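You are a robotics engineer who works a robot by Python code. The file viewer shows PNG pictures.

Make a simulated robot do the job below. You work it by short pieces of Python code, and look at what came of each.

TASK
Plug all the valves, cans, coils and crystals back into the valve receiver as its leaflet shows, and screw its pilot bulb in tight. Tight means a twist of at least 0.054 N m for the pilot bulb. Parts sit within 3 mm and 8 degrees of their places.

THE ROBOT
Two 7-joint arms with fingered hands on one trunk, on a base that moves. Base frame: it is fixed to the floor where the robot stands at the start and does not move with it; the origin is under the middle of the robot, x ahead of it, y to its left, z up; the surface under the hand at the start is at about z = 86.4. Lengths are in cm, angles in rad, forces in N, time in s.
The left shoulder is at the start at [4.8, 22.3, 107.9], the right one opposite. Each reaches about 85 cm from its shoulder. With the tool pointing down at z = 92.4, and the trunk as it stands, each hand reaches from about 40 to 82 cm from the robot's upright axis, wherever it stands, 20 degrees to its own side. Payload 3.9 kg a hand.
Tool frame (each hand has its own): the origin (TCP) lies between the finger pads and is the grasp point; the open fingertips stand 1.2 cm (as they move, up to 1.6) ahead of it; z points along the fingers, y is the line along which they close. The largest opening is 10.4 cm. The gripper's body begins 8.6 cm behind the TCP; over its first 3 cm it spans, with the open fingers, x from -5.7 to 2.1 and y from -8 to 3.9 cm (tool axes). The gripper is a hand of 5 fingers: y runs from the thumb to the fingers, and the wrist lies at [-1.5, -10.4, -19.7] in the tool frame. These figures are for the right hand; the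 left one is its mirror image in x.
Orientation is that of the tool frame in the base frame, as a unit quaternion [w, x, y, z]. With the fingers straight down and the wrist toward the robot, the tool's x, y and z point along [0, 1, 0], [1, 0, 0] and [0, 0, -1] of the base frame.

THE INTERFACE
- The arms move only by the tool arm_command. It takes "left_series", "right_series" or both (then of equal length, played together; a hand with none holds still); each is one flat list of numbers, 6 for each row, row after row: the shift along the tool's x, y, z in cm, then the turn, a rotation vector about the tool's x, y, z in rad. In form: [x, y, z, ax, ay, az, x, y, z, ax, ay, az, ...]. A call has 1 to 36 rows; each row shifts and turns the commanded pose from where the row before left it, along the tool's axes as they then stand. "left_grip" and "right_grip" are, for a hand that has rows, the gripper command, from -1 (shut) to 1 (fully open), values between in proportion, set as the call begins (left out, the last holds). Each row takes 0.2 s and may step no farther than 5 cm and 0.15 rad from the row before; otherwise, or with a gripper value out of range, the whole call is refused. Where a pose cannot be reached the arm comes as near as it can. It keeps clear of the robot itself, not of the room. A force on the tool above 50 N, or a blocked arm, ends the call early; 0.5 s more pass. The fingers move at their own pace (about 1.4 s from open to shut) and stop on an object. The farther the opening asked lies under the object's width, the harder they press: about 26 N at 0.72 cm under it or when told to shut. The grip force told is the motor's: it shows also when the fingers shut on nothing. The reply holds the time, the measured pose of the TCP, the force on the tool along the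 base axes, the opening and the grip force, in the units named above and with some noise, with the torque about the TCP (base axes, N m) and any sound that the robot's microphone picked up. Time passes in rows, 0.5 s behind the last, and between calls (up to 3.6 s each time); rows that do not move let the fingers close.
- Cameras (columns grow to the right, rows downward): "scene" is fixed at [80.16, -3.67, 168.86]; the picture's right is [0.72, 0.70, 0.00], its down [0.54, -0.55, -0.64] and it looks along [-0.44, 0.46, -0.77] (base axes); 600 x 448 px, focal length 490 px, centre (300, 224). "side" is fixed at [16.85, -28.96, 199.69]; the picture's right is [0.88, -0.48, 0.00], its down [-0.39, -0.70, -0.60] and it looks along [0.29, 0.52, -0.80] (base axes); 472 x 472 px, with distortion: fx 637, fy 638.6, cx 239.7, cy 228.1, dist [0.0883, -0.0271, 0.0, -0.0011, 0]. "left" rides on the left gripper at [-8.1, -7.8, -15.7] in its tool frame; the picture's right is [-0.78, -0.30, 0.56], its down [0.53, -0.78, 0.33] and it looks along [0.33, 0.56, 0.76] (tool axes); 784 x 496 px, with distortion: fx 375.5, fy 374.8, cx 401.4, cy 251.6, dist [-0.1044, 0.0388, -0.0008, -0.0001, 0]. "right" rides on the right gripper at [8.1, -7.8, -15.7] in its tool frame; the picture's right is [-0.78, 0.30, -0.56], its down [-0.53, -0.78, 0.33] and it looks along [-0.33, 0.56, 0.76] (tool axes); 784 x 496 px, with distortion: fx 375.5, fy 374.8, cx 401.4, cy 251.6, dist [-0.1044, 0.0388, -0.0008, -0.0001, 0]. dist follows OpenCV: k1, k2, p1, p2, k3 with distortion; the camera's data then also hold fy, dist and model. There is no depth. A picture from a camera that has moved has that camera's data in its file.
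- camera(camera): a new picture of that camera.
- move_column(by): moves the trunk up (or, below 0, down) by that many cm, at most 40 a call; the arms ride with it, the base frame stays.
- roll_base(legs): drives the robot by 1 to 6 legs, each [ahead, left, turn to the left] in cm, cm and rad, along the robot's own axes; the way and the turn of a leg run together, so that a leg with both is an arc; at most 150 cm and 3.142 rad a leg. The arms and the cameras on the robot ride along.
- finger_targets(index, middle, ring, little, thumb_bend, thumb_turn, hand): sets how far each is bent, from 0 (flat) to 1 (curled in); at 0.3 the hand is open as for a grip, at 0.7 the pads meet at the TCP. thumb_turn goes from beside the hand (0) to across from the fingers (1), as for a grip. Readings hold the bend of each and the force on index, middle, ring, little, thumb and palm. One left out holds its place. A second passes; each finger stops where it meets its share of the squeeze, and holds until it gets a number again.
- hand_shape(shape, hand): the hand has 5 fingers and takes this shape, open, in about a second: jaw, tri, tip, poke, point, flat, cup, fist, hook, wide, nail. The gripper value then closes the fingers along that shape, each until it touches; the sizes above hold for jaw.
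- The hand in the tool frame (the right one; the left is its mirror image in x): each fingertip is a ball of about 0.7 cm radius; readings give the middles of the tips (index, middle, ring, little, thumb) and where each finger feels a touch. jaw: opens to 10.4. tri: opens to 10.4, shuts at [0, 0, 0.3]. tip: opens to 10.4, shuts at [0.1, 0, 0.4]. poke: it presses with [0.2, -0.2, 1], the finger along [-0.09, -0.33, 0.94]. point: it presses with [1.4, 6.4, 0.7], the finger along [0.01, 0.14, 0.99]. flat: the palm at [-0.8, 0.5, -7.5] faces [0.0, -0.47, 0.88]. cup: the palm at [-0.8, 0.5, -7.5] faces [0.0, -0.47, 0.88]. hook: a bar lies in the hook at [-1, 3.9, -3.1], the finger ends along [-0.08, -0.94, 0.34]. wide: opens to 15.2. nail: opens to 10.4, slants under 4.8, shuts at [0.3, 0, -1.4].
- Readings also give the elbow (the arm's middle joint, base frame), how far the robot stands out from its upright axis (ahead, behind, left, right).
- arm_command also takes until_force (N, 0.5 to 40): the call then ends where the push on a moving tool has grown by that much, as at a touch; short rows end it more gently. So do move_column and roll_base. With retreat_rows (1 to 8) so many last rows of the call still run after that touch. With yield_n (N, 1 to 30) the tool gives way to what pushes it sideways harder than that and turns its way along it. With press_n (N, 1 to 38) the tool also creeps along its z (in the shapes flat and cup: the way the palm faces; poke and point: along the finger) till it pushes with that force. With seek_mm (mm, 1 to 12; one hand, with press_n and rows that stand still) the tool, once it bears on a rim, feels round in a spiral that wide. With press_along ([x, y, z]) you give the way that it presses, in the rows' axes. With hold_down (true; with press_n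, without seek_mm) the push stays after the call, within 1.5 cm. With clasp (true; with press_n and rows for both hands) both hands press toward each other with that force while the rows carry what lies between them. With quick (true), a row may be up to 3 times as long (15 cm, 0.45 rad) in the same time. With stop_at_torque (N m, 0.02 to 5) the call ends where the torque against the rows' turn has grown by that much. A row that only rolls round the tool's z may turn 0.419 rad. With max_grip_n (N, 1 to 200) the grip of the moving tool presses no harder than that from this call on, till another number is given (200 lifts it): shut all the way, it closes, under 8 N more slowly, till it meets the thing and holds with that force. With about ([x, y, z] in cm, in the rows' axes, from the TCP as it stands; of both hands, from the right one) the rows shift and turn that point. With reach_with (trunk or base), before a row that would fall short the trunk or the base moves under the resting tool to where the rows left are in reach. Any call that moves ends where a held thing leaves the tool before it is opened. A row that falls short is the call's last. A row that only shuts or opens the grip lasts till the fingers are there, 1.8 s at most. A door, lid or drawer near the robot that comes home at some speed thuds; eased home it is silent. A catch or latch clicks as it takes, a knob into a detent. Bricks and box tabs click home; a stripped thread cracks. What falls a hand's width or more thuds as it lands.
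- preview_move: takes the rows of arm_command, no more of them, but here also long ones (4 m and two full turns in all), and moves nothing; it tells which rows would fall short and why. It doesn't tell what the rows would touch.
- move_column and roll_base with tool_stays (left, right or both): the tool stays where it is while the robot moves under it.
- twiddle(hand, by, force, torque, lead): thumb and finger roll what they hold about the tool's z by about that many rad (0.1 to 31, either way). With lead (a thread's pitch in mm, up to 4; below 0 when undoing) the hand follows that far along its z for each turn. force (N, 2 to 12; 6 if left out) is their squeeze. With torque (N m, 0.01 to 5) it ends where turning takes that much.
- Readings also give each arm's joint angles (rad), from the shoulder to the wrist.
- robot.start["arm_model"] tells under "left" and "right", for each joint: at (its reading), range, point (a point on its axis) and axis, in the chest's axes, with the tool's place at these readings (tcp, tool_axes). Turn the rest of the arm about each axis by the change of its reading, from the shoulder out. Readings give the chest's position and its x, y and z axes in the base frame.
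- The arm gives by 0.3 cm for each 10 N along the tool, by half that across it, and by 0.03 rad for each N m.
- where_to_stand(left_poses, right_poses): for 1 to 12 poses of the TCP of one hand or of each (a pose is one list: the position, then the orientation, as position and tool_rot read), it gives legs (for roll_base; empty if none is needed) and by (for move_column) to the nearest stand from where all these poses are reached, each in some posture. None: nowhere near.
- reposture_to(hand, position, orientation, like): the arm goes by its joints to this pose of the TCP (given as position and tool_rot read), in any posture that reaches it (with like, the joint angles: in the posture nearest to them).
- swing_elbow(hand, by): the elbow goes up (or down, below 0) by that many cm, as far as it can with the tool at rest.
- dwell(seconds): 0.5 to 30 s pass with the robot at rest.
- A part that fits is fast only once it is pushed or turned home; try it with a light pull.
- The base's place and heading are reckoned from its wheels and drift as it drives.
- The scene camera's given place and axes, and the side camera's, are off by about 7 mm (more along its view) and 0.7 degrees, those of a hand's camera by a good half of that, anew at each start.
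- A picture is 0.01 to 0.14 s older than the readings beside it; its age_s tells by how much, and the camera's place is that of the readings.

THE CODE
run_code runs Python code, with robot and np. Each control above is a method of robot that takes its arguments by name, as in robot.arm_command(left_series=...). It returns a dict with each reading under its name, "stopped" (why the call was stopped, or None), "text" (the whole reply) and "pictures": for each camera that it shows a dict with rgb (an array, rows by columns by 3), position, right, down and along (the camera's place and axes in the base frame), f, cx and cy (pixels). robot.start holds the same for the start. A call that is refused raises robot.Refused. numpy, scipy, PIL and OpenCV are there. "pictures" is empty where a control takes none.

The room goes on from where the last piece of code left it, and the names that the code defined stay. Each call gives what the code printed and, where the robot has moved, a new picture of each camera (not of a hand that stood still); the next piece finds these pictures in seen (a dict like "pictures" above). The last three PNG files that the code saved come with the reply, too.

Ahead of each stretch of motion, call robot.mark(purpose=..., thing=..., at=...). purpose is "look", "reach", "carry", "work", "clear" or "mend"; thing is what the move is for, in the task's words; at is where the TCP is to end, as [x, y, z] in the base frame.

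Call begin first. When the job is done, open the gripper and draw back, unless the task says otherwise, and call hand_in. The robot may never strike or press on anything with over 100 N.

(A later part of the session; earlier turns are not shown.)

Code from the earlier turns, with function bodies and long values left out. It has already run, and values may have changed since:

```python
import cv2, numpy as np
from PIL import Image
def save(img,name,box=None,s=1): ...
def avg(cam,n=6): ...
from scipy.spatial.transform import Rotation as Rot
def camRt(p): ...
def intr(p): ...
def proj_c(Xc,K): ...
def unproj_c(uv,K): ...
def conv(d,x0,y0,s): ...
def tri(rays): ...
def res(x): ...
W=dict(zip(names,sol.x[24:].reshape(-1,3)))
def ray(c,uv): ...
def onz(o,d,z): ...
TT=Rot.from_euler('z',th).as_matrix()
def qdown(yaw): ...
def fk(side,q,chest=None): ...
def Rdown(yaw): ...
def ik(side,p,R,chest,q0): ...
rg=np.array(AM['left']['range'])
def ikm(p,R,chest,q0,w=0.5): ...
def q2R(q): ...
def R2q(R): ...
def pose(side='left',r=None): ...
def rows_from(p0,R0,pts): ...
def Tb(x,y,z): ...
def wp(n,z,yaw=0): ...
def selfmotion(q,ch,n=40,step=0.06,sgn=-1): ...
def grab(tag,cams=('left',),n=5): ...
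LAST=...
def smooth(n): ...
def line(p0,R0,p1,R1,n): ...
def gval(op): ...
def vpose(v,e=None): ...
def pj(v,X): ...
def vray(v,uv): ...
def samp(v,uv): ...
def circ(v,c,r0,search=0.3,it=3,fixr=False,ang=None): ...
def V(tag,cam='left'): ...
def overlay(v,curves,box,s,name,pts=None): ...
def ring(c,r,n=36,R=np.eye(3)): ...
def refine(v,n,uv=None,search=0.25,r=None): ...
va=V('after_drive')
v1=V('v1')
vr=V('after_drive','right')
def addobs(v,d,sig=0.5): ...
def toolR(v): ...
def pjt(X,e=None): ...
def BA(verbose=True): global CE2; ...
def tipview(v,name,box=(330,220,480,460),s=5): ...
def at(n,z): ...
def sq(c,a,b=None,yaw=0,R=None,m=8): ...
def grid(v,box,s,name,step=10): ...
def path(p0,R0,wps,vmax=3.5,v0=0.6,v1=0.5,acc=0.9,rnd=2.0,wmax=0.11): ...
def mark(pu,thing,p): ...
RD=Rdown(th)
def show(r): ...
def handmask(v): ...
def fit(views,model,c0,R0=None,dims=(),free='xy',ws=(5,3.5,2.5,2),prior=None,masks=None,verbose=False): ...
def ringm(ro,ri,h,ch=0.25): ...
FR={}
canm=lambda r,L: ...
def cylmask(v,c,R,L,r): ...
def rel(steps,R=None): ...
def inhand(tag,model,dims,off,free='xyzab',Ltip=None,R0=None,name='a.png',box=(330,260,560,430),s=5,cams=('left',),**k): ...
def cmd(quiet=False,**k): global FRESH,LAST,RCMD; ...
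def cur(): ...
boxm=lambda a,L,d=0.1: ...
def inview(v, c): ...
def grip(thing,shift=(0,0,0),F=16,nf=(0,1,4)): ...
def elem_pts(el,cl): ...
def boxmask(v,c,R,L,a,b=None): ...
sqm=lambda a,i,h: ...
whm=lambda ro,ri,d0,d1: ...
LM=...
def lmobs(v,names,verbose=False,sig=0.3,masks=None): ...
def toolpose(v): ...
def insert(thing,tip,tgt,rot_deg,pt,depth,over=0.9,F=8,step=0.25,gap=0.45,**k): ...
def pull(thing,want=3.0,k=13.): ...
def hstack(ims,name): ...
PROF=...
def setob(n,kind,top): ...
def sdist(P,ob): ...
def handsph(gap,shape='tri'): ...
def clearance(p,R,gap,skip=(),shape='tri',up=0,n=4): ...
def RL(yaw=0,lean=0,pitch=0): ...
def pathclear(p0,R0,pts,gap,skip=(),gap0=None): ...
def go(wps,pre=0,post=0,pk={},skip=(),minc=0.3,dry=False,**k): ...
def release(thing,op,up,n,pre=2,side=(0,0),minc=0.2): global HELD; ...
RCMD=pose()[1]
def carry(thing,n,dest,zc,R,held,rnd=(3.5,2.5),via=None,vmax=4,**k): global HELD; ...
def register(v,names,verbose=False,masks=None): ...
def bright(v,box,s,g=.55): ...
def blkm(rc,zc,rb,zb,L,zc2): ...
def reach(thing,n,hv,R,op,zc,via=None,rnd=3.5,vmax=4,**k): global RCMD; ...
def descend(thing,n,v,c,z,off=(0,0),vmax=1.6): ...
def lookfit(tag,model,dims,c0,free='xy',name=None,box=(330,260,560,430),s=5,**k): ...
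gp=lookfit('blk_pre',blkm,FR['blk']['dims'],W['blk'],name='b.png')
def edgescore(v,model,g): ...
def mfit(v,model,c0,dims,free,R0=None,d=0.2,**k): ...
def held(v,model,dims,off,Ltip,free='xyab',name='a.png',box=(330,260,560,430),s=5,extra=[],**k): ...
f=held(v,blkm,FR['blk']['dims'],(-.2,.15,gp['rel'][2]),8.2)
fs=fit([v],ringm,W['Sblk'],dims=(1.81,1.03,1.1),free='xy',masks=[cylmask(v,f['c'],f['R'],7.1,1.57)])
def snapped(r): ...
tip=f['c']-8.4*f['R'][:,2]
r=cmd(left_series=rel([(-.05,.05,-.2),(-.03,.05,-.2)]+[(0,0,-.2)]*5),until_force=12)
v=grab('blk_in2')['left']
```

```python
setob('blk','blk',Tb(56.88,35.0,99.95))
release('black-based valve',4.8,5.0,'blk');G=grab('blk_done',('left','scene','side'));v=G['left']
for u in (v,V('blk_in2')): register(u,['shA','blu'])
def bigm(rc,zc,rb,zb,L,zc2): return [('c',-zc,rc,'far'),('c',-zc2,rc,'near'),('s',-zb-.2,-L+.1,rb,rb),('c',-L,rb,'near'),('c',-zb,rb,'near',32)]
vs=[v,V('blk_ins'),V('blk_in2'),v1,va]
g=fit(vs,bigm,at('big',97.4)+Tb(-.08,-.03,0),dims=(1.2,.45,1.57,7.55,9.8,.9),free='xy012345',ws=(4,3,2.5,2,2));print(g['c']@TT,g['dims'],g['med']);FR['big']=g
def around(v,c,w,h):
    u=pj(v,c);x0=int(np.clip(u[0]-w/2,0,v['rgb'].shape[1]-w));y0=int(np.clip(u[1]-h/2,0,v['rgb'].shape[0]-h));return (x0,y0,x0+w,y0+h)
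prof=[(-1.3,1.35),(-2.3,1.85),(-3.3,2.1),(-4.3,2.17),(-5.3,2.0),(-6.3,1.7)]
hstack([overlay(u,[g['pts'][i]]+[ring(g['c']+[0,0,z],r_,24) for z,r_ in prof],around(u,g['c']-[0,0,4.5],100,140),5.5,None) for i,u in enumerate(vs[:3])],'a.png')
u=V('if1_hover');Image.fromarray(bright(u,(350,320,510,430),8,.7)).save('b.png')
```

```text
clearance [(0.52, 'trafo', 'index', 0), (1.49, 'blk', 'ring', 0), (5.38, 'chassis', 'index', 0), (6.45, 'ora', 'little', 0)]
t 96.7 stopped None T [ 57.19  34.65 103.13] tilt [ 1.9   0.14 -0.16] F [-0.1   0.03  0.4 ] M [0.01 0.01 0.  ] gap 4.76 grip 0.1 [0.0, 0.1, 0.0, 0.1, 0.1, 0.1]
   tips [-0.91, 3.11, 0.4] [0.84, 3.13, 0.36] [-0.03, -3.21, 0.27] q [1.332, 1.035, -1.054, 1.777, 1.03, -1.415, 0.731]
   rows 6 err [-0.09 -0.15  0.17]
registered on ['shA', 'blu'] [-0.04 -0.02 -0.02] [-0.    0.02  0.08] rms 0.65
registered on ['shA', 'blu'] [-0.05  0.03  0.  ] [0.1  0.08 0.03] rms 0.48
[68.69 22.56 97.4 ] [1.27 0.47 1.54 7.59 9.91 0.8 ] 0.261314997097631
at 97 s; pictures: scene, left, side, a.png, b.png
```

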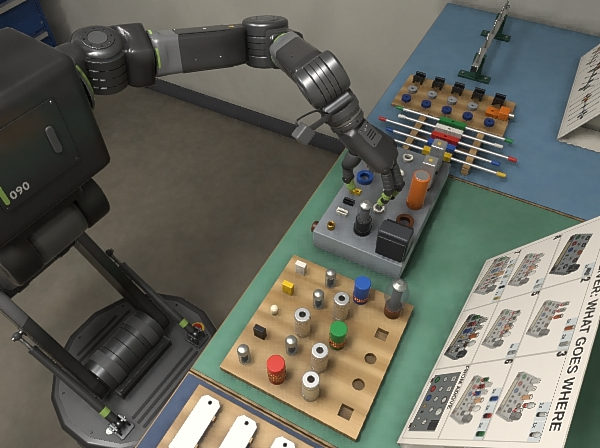

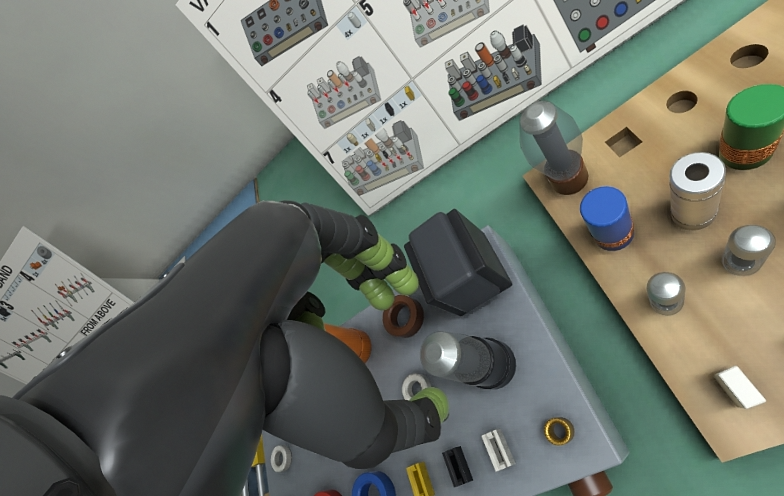

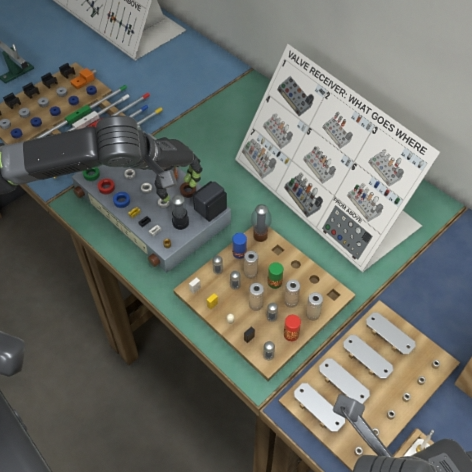

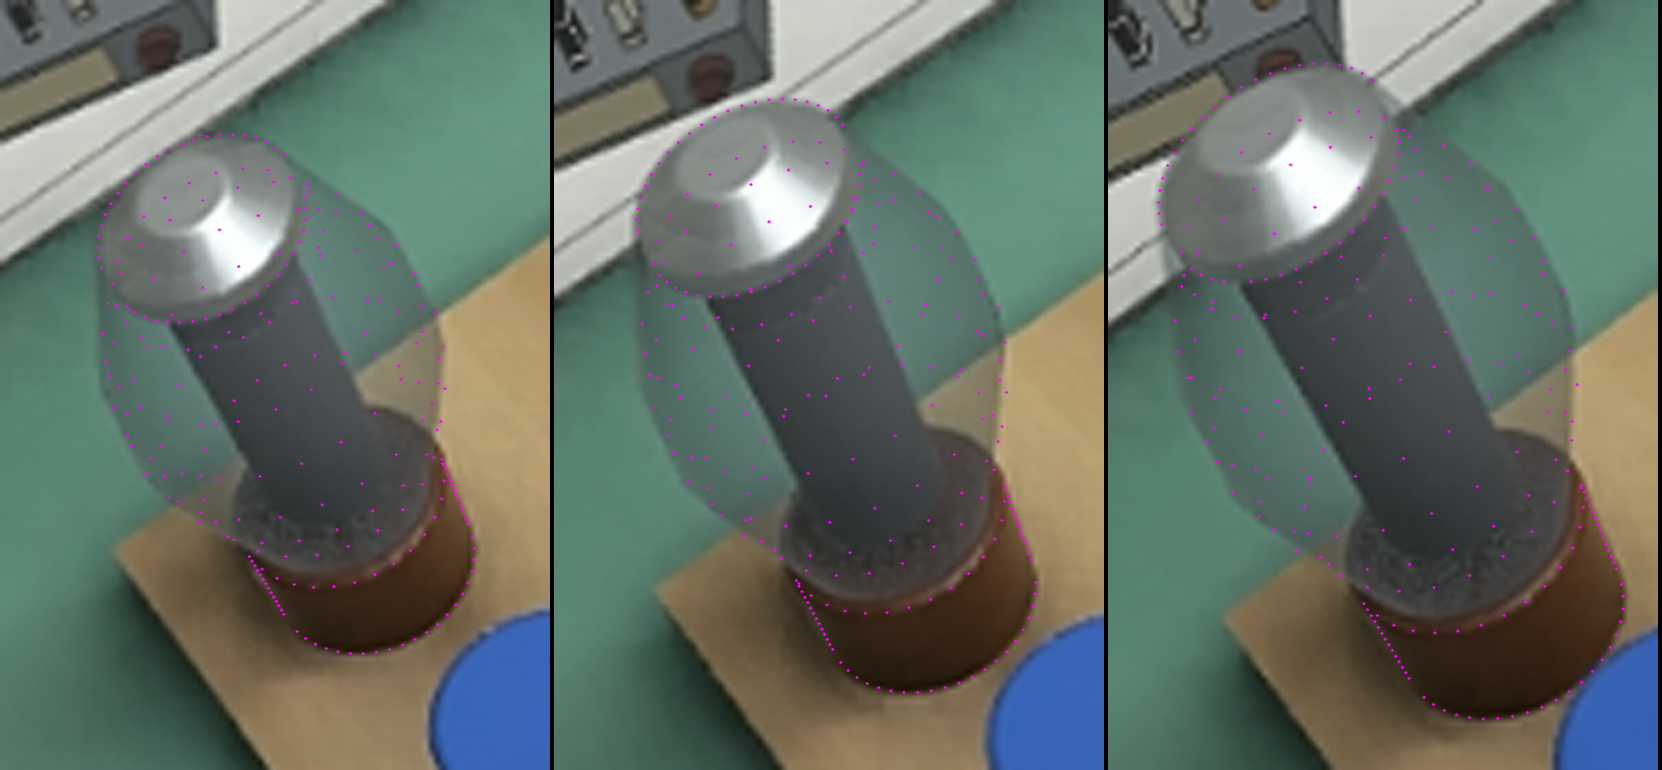

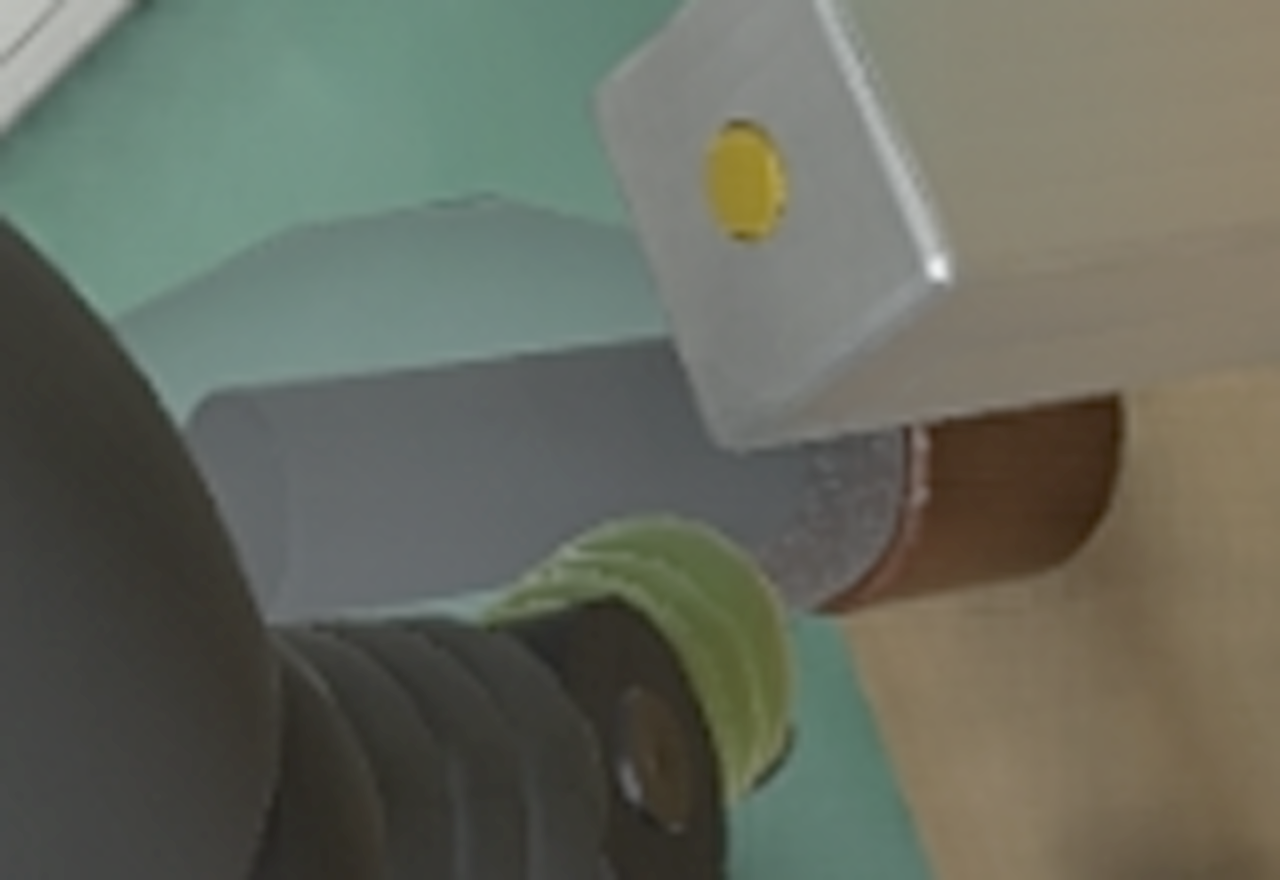

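```python
PROF['big']=[(0,.55),(-.5,1.3),(-.9,1.4),(-2.8,2.08),(-4.6,2.22),(-7,1.5),(-7.5,1.6),(-9.9,1.6)]
W['big']=g['c'];setob('big','big',W['big'])
print(clearance(at('big',94.2),RD,6.0,skip=('big',),up=5),clearance(at('Sbrn',99.5),RD,6.0,up=3))
reach('tall valve','big',at('big',99.3),RD,6.1,103,rnd=3)
gh=lookfit('big_hover',bigm,FR['big']['dims'],W['big'],name='b.png')
if np.linalg.norm(gh['rel'][:2])<0.6 and gh['med']<0.5:
    tg=np.array([*gh['c'][:2],94.2]);mark('reach','tall valve',tg)
    p0,_=cur();go([(p0+inview(gh['v'],tg),RCMD)],pk=dict(vmax=1.2),skip=('big',),until_force=4)
    gp=lookfit('big_pre',bigm,FR['big']['dims'],W['big'],name='a.png',box=(300,240,530,410))
```

```text
[(0.65, 'big', 'ring'), (0.77, 'blu', 'thumb'), (3.91, 'trafo', 'little'), (4.29, 'shA', 'thumb')] [(2.22, 'ora', 'ring'), (3.63, 'trafo', 'index'), (3.78, 'blk', 'thumb'), (6.73, 'chassis', 'thumb')]
clearance [(2.48, 'big', 'thumb', 7), (2.82, 'blk', 'thumb', 1), (5.16, 'trafo', 'index', 1), (5.46, 'blu', 'thumb', 7)]
t 99.3 stopped None T [68.68 22.81 99.  ] tilt [-0.14  0.18  0.07] F [-0.77 -0.51  0.6 ] M [-0.03 -0.   -0.01] gap 5.84 grip 0.2 [0.0, 0.1, 0.0, 0.0, 0.1, 0.0]
   tips [-0.85, 3.87, 0.4] [0.82, 3.69, 0.44] [-0.05, -3.83, 0.3] q [1.388, 0.545, -1.141, 1.229, 0.874, -1.3, 0.709]
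   rows 8 err [-0.03  0.31 -0.2 ]
big_hover at [68.74 22.79 97.4 ] rel tool [ 0.09 -0.13 -1.81] rot [0. 0. 0.] med 0.37 n 106
clearance [(0.8, 'big', 'ring', 4), (0.82, 'blu', 'thumb', 4), (3.73, 'trafo', 'little', 4), (4.44, 'shA', 'thumb', 4)]
t 101.9 stopped None T [68.79 22.62 94.34] tilt [-0.14  0.18 -0.  ] F [-0.07 -1.33  0.8 ] M [ 0.03  0.03 -0.01] gap 5.84 grip 0.1 [0.0, 0.1, 0.0, 0.0, 0.0, 0.0]
   tips [-0.85, 3.87, 0.4] [0.82, 3.69, 0.44] [-0.05, -3.83, 0.3] q [1.304, 0.536, -1.154, 1.21, 0.822, -1.216, 0.73]
   rows 5 err [ 0.03 -0.11  0.2 ]
big_pre at [68.75 22.62 97.4 ] rel tool [-0.02  0.    3.15] rot [0. 0. 0.] med 0.60 n 108
at 102 s; pictures: scene, left, side, b.png, a.png
```

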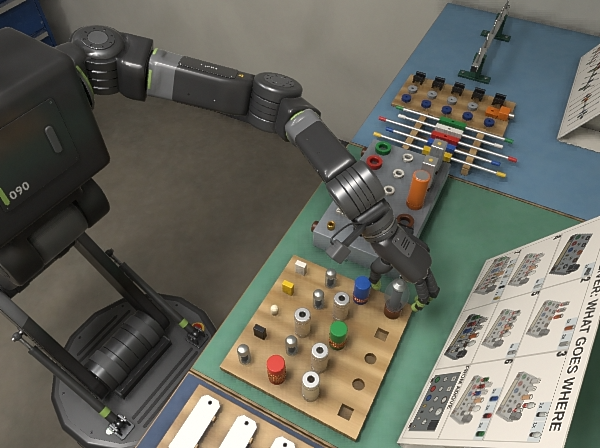

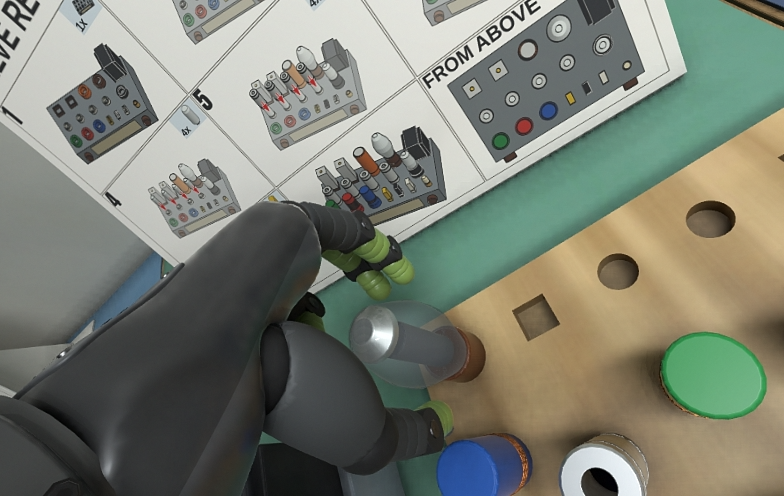

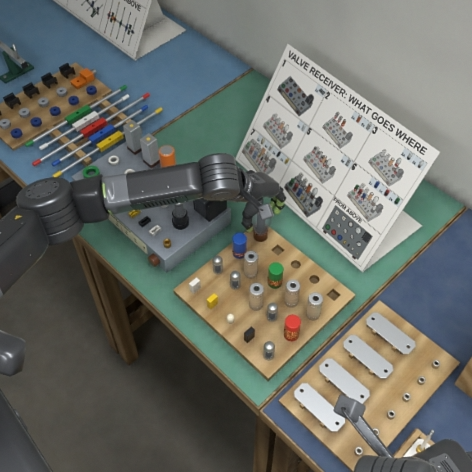

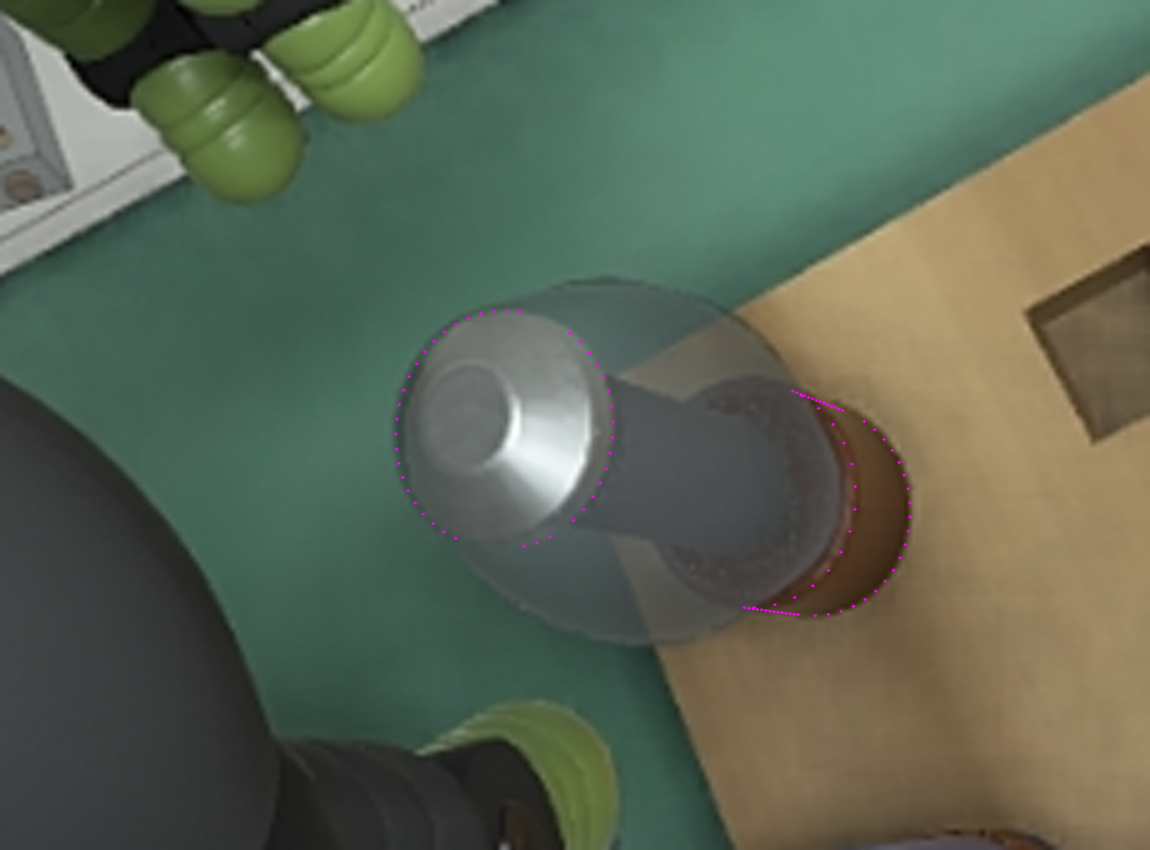

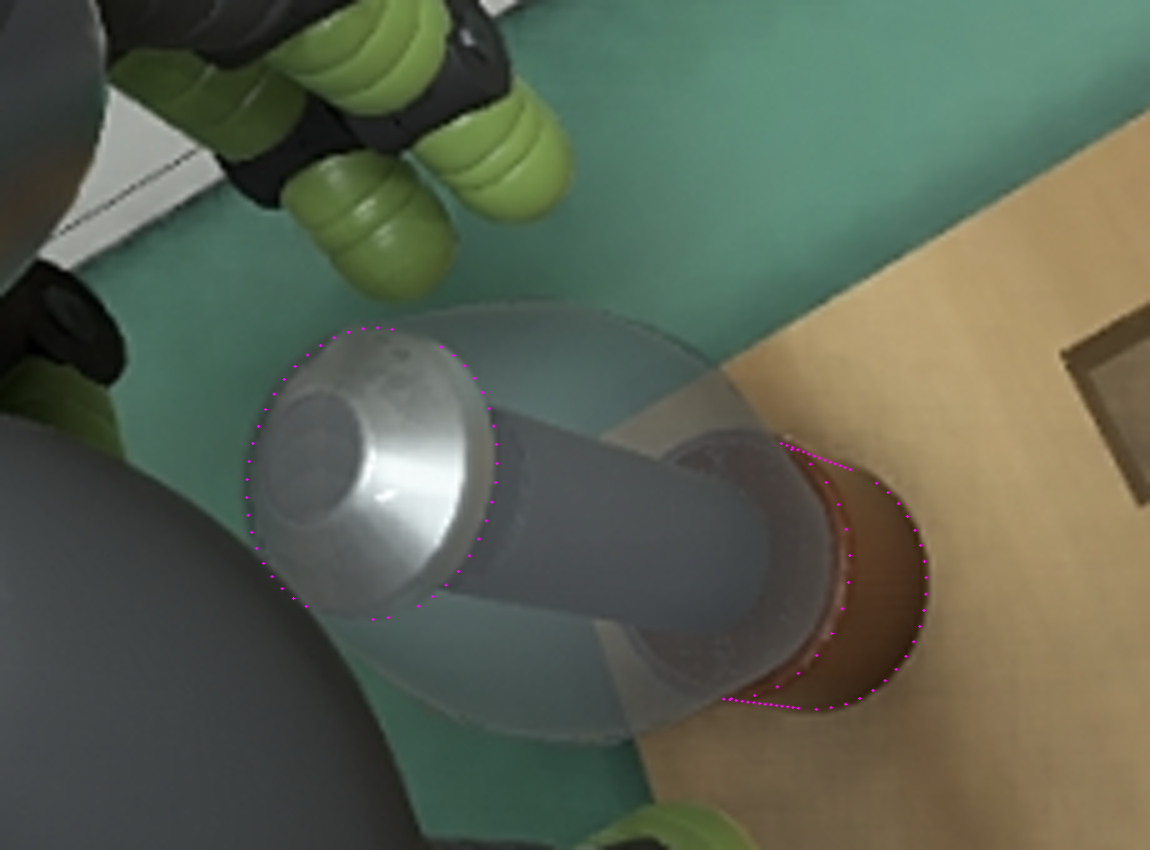

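```python
gb=fit([gp['v']],bigm,gp['c'],dims=FR['big']['dims'],free='xyab');print('bias',np.degrees(gb['x'][3:6]),(gb['c']-11*gb['R'][:,2]-gp['c'])@TT)
if grip('tall valve',(0,0,0),F=16):
    carry('tall valve','big',at('Sbrn',101.8)+Tb(0,-.15,0),106.8,RD,(1.6,-7.9,3.1),rnd=(2.5,2.0))
    G=grab('big_ins',('left','scene','side'));v=G['left']
    register(v,['Sw4','Sw3','shA','blu','Sbulb'],True)
    f=held(v,bigm,FR['big']['dims'],(-.05,.1,gp['rel'][2]),11.0,name=None)
    fs=fit([v],ringm,W['Sbrn'],dims=(1.81,1.03,1.1),free='xy',masks=[cylmask(v,f['c'],f['R'],9.9,1.57)]);print('socket',fs['c']@TT,W['Sbrn']@TT,fs['med'],fs['n'])
    overlay(v,f['pts']+fs['pts'],(335,285,525,405),7,'a.png')
```

```text
bias [-0.35  0.24  0.  ] [ -0.02  -0.04 -11.  ]
t 103.4 stopped None T [68.77 22.56 94.21] tilt [-0.14  0.18 -0.  ] F [0.08 0.29 0.6 ] M [-0.01  0.    0.  ] gap 3.76 grip 15.7 [5.6, 6.0, 0.1, 0.0, 11.2, 0.0]
   tips [-0.78, 2.35, 0.42] [0.87, 2.59, 0.33] [0.02, -2.59, 0.19] q [1.304, 0.536, -1.154, 1.211, 0.822, -1.216, 0.731]
    {'left_mean force': [-0.11, 0.15, 0.13], 'left_touch': [[-0.64, 1.91, 0.32], [0.8, 1.98, 0.37], None, None, [0.09, -2.1, 0.35]]}
clearance [(1.82, 'blu', 'thumb', 0), (2.1, 'trafo', 'held', 9), (2.23, 'chassis', 'held', 13), (3.05, 'ora', 'held', 11)]
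t 107.5 stopped None T [ 63.93  40.24 101.94] tilt [-0.14  0.18 -0.  ] F [ 0.6  -0.07 -0.4 ] M [-0.03 -0.    0.  ] gap 3.45 grip 15.8 [6.6, 8.0, 0.1, 0.0, 14.3, 0.1]
   tips [-0.91, 2.25, 0.41] [0.87, 2.59, 0.33] [0.09, -2.62, 0.33] q [1.335, 0.958, -1.03, 1.407, 1.079, -1.278, 0.464]
    {'left_touch': [[-0.67, 1.92, 0.36], [0.82, 2.0, 0.43], None, None, [0.17, -2.08, 0.31]]}
   rows 14 err [ 0.   -0.03  0.16]
big_ins Sw4 [-0.   -0.04  0.  ] 0.25 98
big_ins Sw3 [-0.01 -0.01  0.  ] 0.34 66
big_ins blu [ 0.07 -0.02  0.  ] 0.47 33
registered on ['Sw4', 'Sw3'] [0.01 0.   0.01] [-0.02  0.02  0.03] rms 0.33
held: top [ 63.87  40.44 105.11] rel [-0.01  0.16  3.15] tilt [-0.1   0.18  0.  ] tip [63.83 40.42 94.11] med 0.36 n 96 [np.float32(8.89), np.float32(8.75), np.float32(8.73), np.float32(8.62), np.float32(7.75)]
socket [63.9  40.44 92.74] [63.9  40.42 92.74] 0.11020162588947523 40
at 107 s; pictures: scene, left, side, a.png
```

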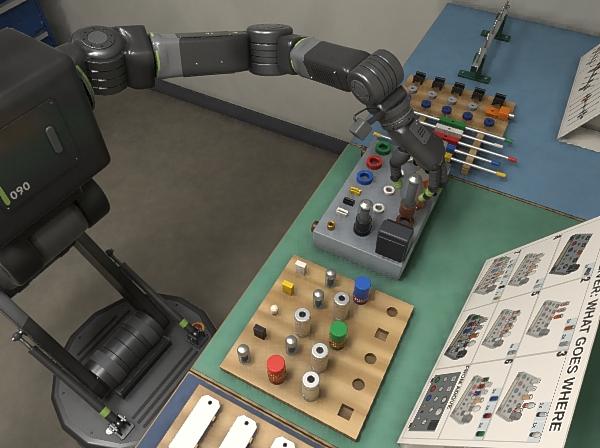

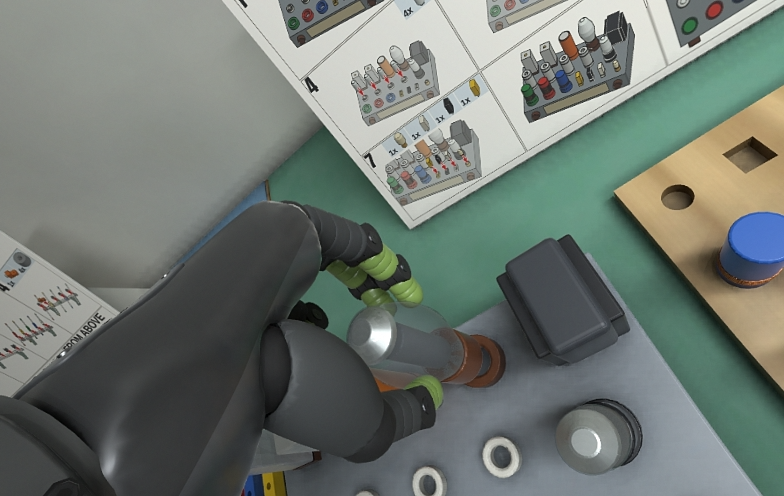

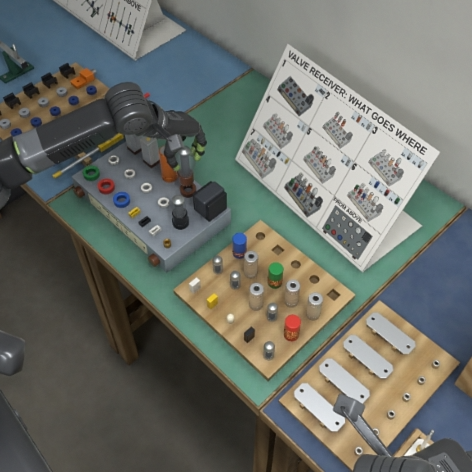

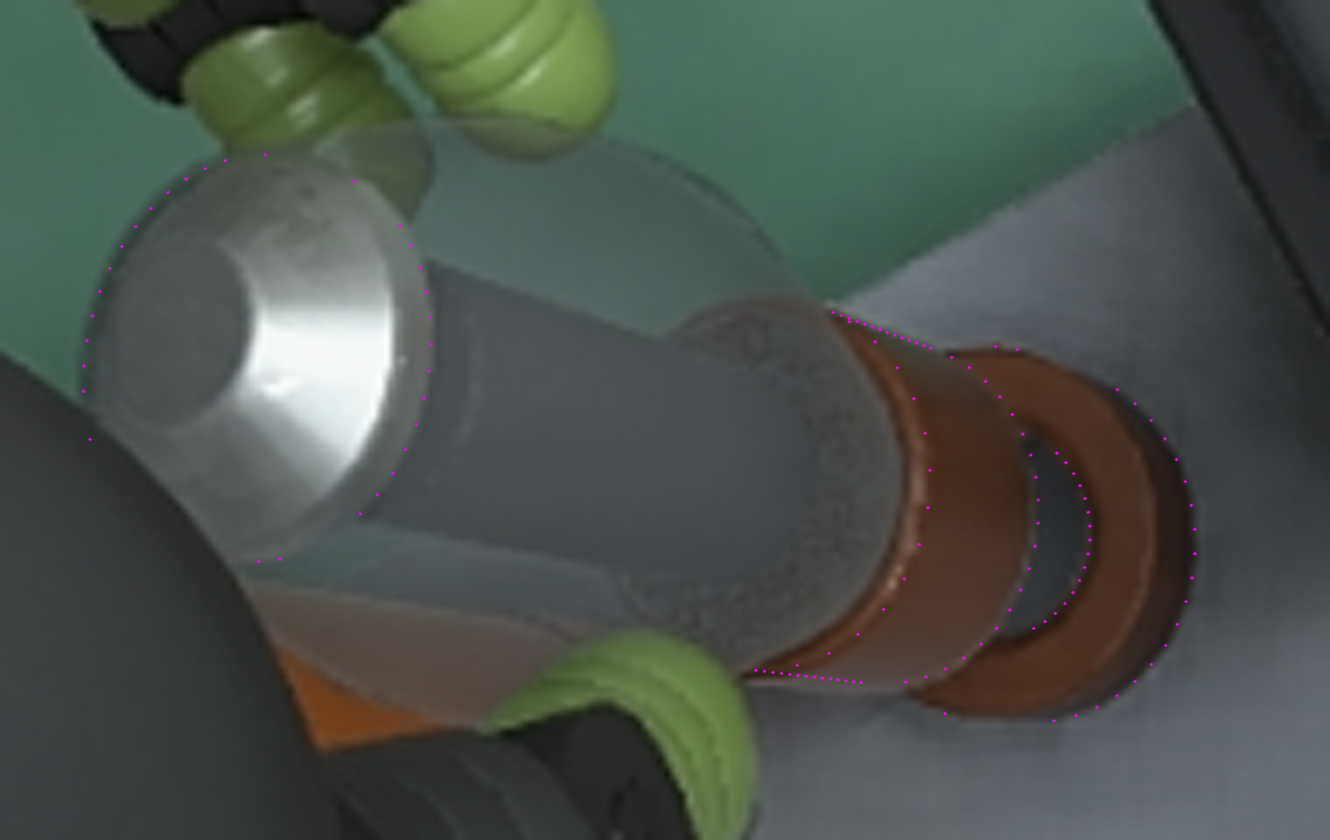

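```python
def pull(thing,want=3.0,k=14.):
    p0,_=cur();f0=LAST['left_wrist_force'][2]
    up=max((want+f0)/k,0.06);mark('work',thing,p0)
    r=cmd(left_series=rel([(0,0,up/2)]*2+[(0,0,0)]*3));fz=r['left_mean force'][2];dz=cur()[0][2]-p0[2]
    print('   pull: asked %.2f cm, rose %.2f cm, Fz %.1f'%(up,dz,fz));return fz,dz
r=insert('tall valve',f['tip'],fs['c']+Tb(0,-.04,0),(0,0,0),f['pt'],1.1,F=13,over=1.3)
v=grab('big_in')['left'];f2=held(v,bigm,FR['big']['dims'],(0,.16,3.15),11.0,free='xyzab',prior={'z':.1},box=(335,285,525,405),s=7)
if snapped(r): fz,dz=pull('tall valve')
```

```text
shift [ 0.07 -0.02 -1.37] seat TCP z about 99.49
t 110.4 stopped stopped in row 12 (left hand): the force on the tool changed by as much as was asked; the commanded pose now lies on the row's line, as far along as the tool got T [64.12 40.19 99.4 ] tilt [-0.25 -0.05  0.16] F [ 0.27 -0.5  -1.2 ] M [-0.01 -0.02 -0.03] gap 3.45 grip 16.4 [6.6, 7.6, 0.0, 0.0, 13.3, 0.0]
   tips [-0.91, 2.25, 0.41] [0.87, 2.59, 0.33] [0.08, -2.62, 0.23] q [1.279, 0.962, -1.028, 1.414, 1.052, -1.223, 0.482]
    ['heard: snap', "stopped in row 12 (left hand): the force on the tool changed by as much as was asked; the commanded pose now lies on the row's line, as far along as the tool got"]
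    {'left_touch': [[-0.72, 1.88, 0.38], [0.74, 2.07, 0.42], None, None, [0.15, -2.13, 0.39]], 'heard': 'snap', 'stopped in row 12 (left hand)': "the force on the tool changed by as much as was asked; the commanded pose now lies on the row's line, as far along as the tool got"}
held: top [ 63.98  40.33 102.88] rel [-0.06  0.02  3.39] tilt [ 0.05  0.79 -0.  ] tip [63.83 40.34 91.88] med 0.27 n 105 [np.float32(8.69), np.float32(8.66), np.float32(7.64), np.float32(7.27), np.float32(7.21)]
t 111.7 stopped None T [64.08 40.25 99.45] tilt [-0.16  0.02  0.16] F [ 0.42 -0.33 -5.  ] M [-0.07 -0.01 -0.03] gap 3.36 grip 16.3 [7.0, 7.0, 0.1, 0.1, 12.8, 0.0]
   tips [-0.81, 2.34, 0.41] [0.87, 2.59, 0.33] [0.05, -2.66, 0.35] q [1.281, 0.963, -1.028, 1.414, 1.054, -1.225, 0.48]
    {'left_mean force': [0.37, -0.52, -3.58], 'left_touch': [[-0.72, 1.78, 0.46], [0.8, 1.97, 0.4], None, None, [0.19, -2.17, 0.25]]}
   pull: asked 0.13 cm, rose -0.02 cm, Fz -3.6
at 112 s; pictures: scene, left, side, a.png
```

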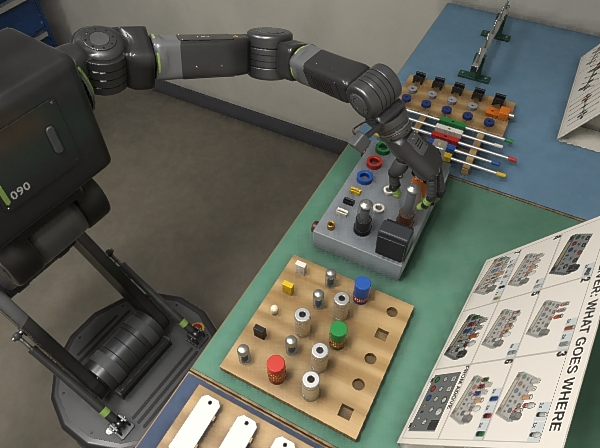

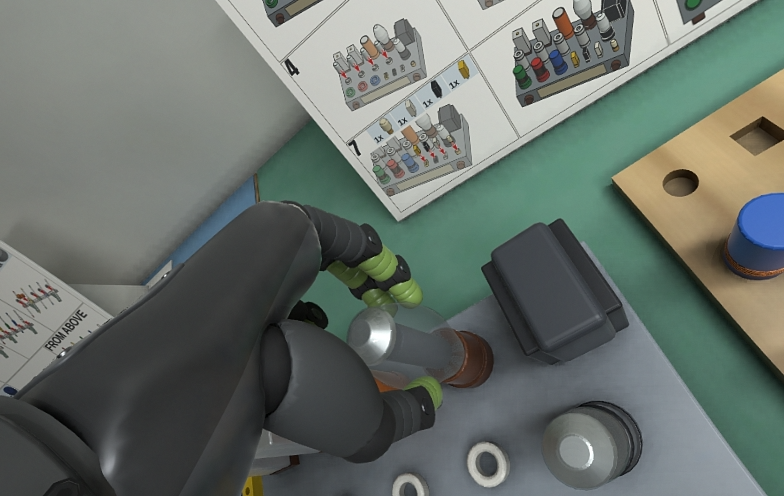

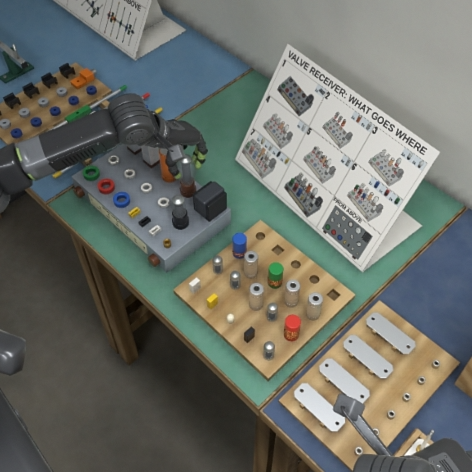

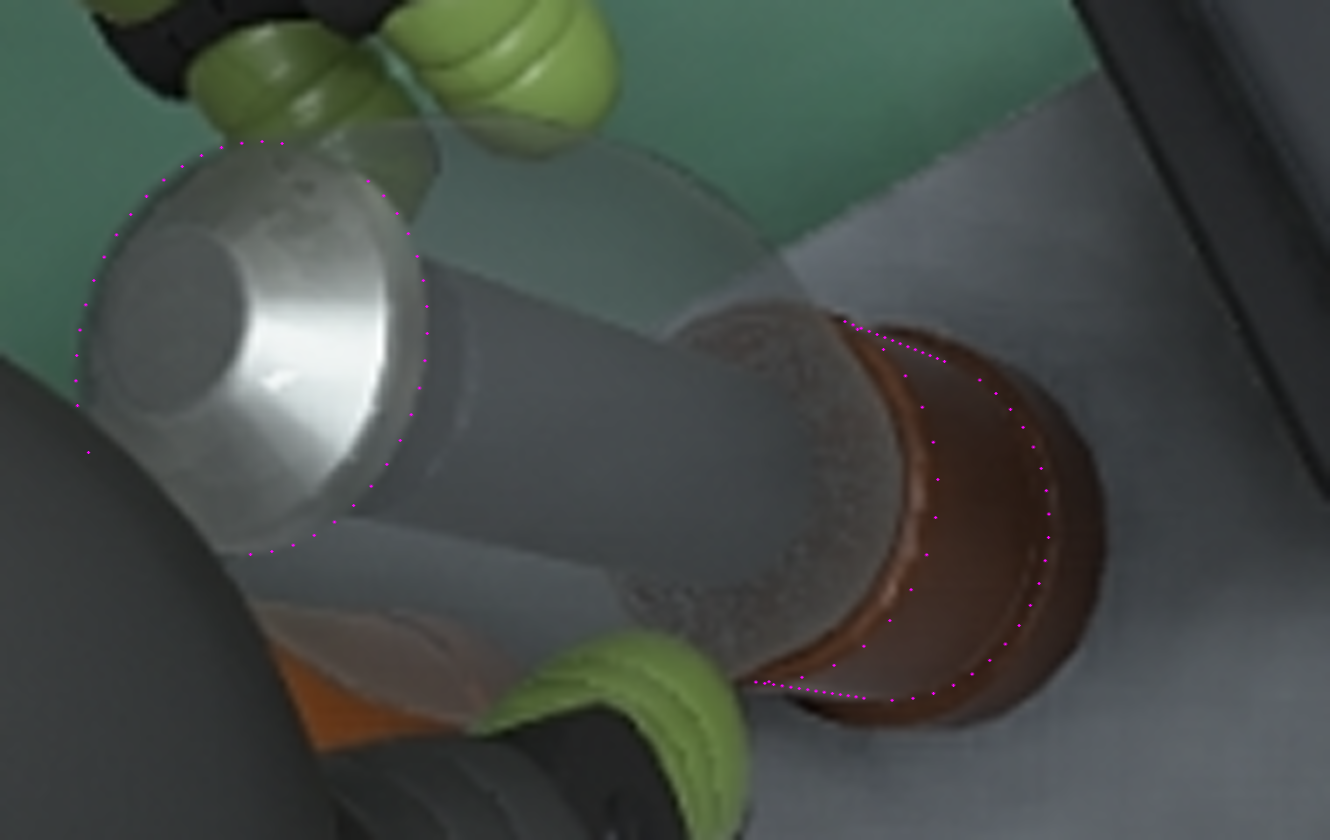

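```python
setob('big','big',Tb(63.9,40.42,102.7))
release('tall valve',6.0,6.3,'big');G=grab('big_done',('left','scene','side'))
ch=(np.array(LAST['chest axes']).T,np.array(LAST['chest position']))
def ikok(p,R):
    q,e=ikm(p,R,ch,np.array([1.3,.8,-1.1,1.5,1.0,-1.3,.6]));m=np.minimum(q-rg[:,0],rg[:,1]-q);return round(float(e),2),'j%d %.2f'%(m.argmin()+1,m.min())
def scan(p,gap,skip=(),yaws=range(-60,91,15),leans=(0,),pitches=(0,),up=4,shape='tri',top=5,ikc=True):
    out=[]
    for yw in yaws:
        for ln in leans:
            for pi in pitches:
                c=clearance(p,RL(yw,ln,pi),gap,skip=skip,up=up,shape=shape,n=3);c=[x for x in c if x[1] not in skip]
                out.append((c[0][0],yw,ln,pi,c[0][1:]))
    out.sort(key=lambda x:-x[0])
    for o in out[:top]: print('   ',o,ikok(p,RL(*o[1:4])) if ikc else '')
for n in ['v1','v2','v3','v4']:
    print(n);scan(at(n,91.1),3.1,skip=(n,),top=4)
for n in ['Sw4','Sw3','Sw2','Sw1']:
    print(n);scan(at(n,96.0),3.0,top=5)
```

```text
clearance [(0.63, 'big', 'ring', 0), (2.49, 'ora', 'ring', 0), (3.67, 'trafo', 'index', 0), (3.81, 'blk', 'thumb', 0)]
t 114.4 stopped None T [ 64.01  40.13 105.94] tilt [-0.25 -0.05  0.16] F [ 0.12 -0.66  0.6 ] M [ 0.02  0.01 -0.02] gap 5.97 grip 0.0 [0.1, 0.0, 0.0, 0.0, 0.1, 0.0]
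   tips [-0.81, 3.67, 0.42] [0.87, 3.65, 0.37] [-0.05, -3.74, 0.27] q [1.398, 0.935, -0.988, 1.386, 1.086, -1.363, 0.436]
   rows 6 err [-0.09 -0.09  0.23]
v1
    (1.15, 45, 0, 0, ('blu', 'index')) (0.0, 'j6 0.52')
    (0.72, 60, 0, 0, ('v2', 'thumb')) (0.0, 'j6 0.45')
    (0.66, 30, 0, 0, ('blu', 'index')) (0.0, 'j6 0.56')
    (0.65, 15, 0, 0, ('blu', 'index')) (0.0, 'j6 0.60')
v2
    (0.15, 60, 0, 0, ('v1', 'middle')) (0.0, 'j6 0.45')
    (-0.05, 90, 0, 0, ('v1', 'middle')) (0.0, 'j6 0.33')
    (-0.33, 45, 0, 0, ('shA', 'index')) (0.0, 'j6 0.51')
    (-0.33, 75, 0, 0, ('v1', 'middle')) (0.0, 'j6 0.39')
v3
    (-0.2, -45, 0, 0, ('shC', 'ring')) (0.0, 'j2 0.93')
    (-0.28, -30, 0, 0, ('shC', 'middle')) (0.0, 'j4 0.87')
    (-0.33, 15, 0, 0, ('shB', 'ring')) (0.01, 'j6 0.57')
    (-0.37, 30, 0, 0, ('shB', 'ring')) (0.0, 'j6 0.56')
v4
    (1.2, 60, 0, 0, ('xb', 'middle')) (0.0, 'j2 0.29')
    (1.18, 45, 0, 0, ('red', 'index')) (0.0, 'j2 0.37')
    (1.17, 90, 0, 0, ('xb', 'middle')) (0.01, 'j2 0.16')
    (1.1, -60, 0, 0, ('red', 'ring')) (0.0, 'j4 0.82')
Sw4
    (0.83, 60, 0, 0, ('blk', 'thumb')) (0.0, 'j6 0.51')
    (0.71, 90, 0, 0, ('blk', 'thumb')) (0.0, 'j6 0.35')
    (0.61, 45, 0, 0, ('ora', 'middle')) (0.0, 'j6 0.53')
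    (0.5, 75, 0, 0, ('blk', 'thumb')) (0.0, 'j6 0.42')
    (-0.13, 30, 0, 0, ('big', 'index')) (0.0, 'j6 0.59')
Sw3
    (2.48, 90, 0, 0, ('if2', 'index')) (0.0, 'j6 0.38')
    (1.77, 75, 0, 0, ('if2', 'index')) (0.0, 'j6 0.46')
    (1.56, 60, 0, 0, ('if2', 'index')) (0.01, 'j6 0.52')
    (0.81, 45, 0, 0, ('ora', 'index')) (0.0, 'j6 0.53')
    (0.02, 30, 0, 0, ('ora', 'index')) (0.0, 'j6 0.63')
Sw2
    (2.49, 90, 0, 0, ('if1', 'index')) (0.0, 'j6 0.42')
    (1.78, 75, 0, 0, ('if1', 'index')) (0.0, 'j6 0.45')
    (1.37, 60, 0, 0, ('if2', 'index')) (0.0, 'j6 0.48')
    (0.51, 45, 0, 0, ('if2', 'index')) (0.0, 'j6 0.59')
    (0.15, 30, 0, 0, ('if2', 'index')) (0.0, 'j6 0.68')
Sw1
    (3.23, 90, 0, 0, ('chassis', 'index')) (0.0, 'j6 0.46')
    (2.33, 75, 0, 0, ('if1', 'index')) (0.01, 'j6 0.45')
    (1.36, 60, 0, 0, ('if1', 'index')) (0.0, 'j6 0.52')
    (0.52, 45, 0, 0, ('if1', 'index')) (0.0, 'j6 0.63')
    (0.18, 30, 0, 0, ('if1', 'index')) (0.0, 'j6 0.77')
at 114 s; pictures: scene, left, side
```

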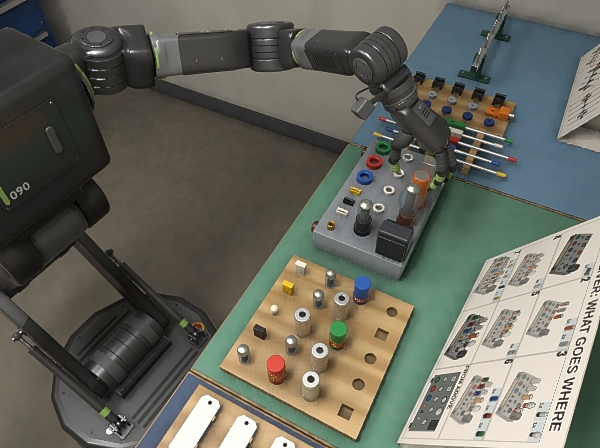

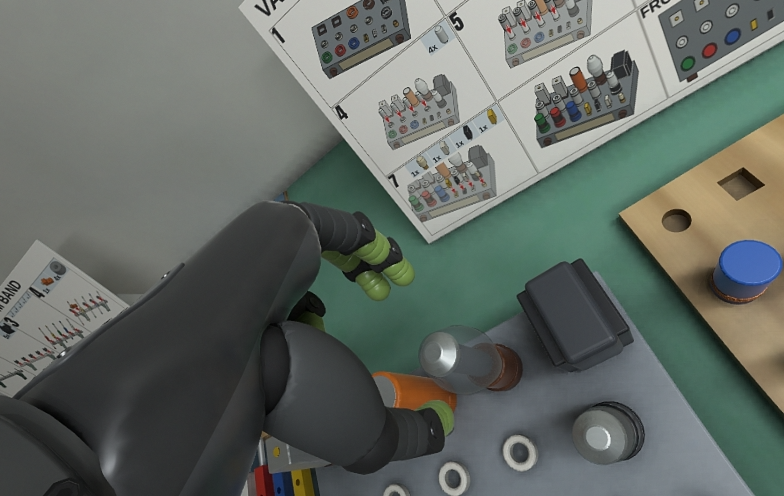

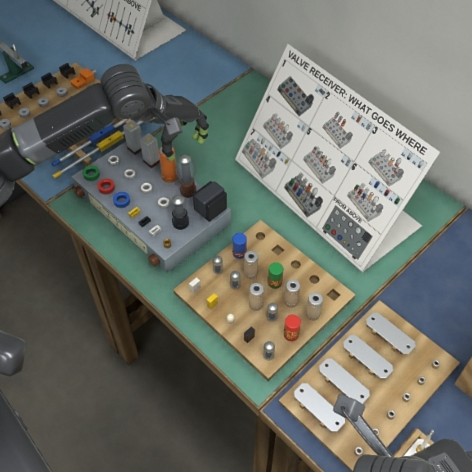

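```python
vs=[V('blk_in2'),V('blk_ins'),V('blk_done'),v1,va]
hstack([bright(u,around(u,W['v1']-[0,0,2.3],64,70),7,.8) for u in vs[:3]],'a.png')
hstack([bright(u,around(u,W[n]-[0,0,2.3],50,56),9,.8) for u,n in ((va,'v2'),(va,'v3'),(vr,'v3'),(vr,'v2'))],'b.png')
def svm(r,zc,zc2,L): return [('c',-zc,r,'far'),('c',-zc2,r*.98,'near'),('s',-zc2-.2,-L+.2,r,r),('c',-L,r,'near')]
g=fit(vs,svm,W['v1']+Tb(-.05,0,.1),dims=(1.0,.6,1.5,4.8),free='xy0123',ws=(3,2.5,2,2));print(g['c']@TT,g['dims'],g['med']);FR['v1']=g
hstack([overlay(u,[g['pts'][i]],around(u,W['v1']-[0,0,2.3],64,70),7,None) for i,u in enumerate(vs[:3])],'c.png')
```

```text
[55.84 22.6  92.46] [1.04 0.79 1.13 4.71] 0.12877101872781266
at 114 s; pictures: a.png, b.png, c.png
```

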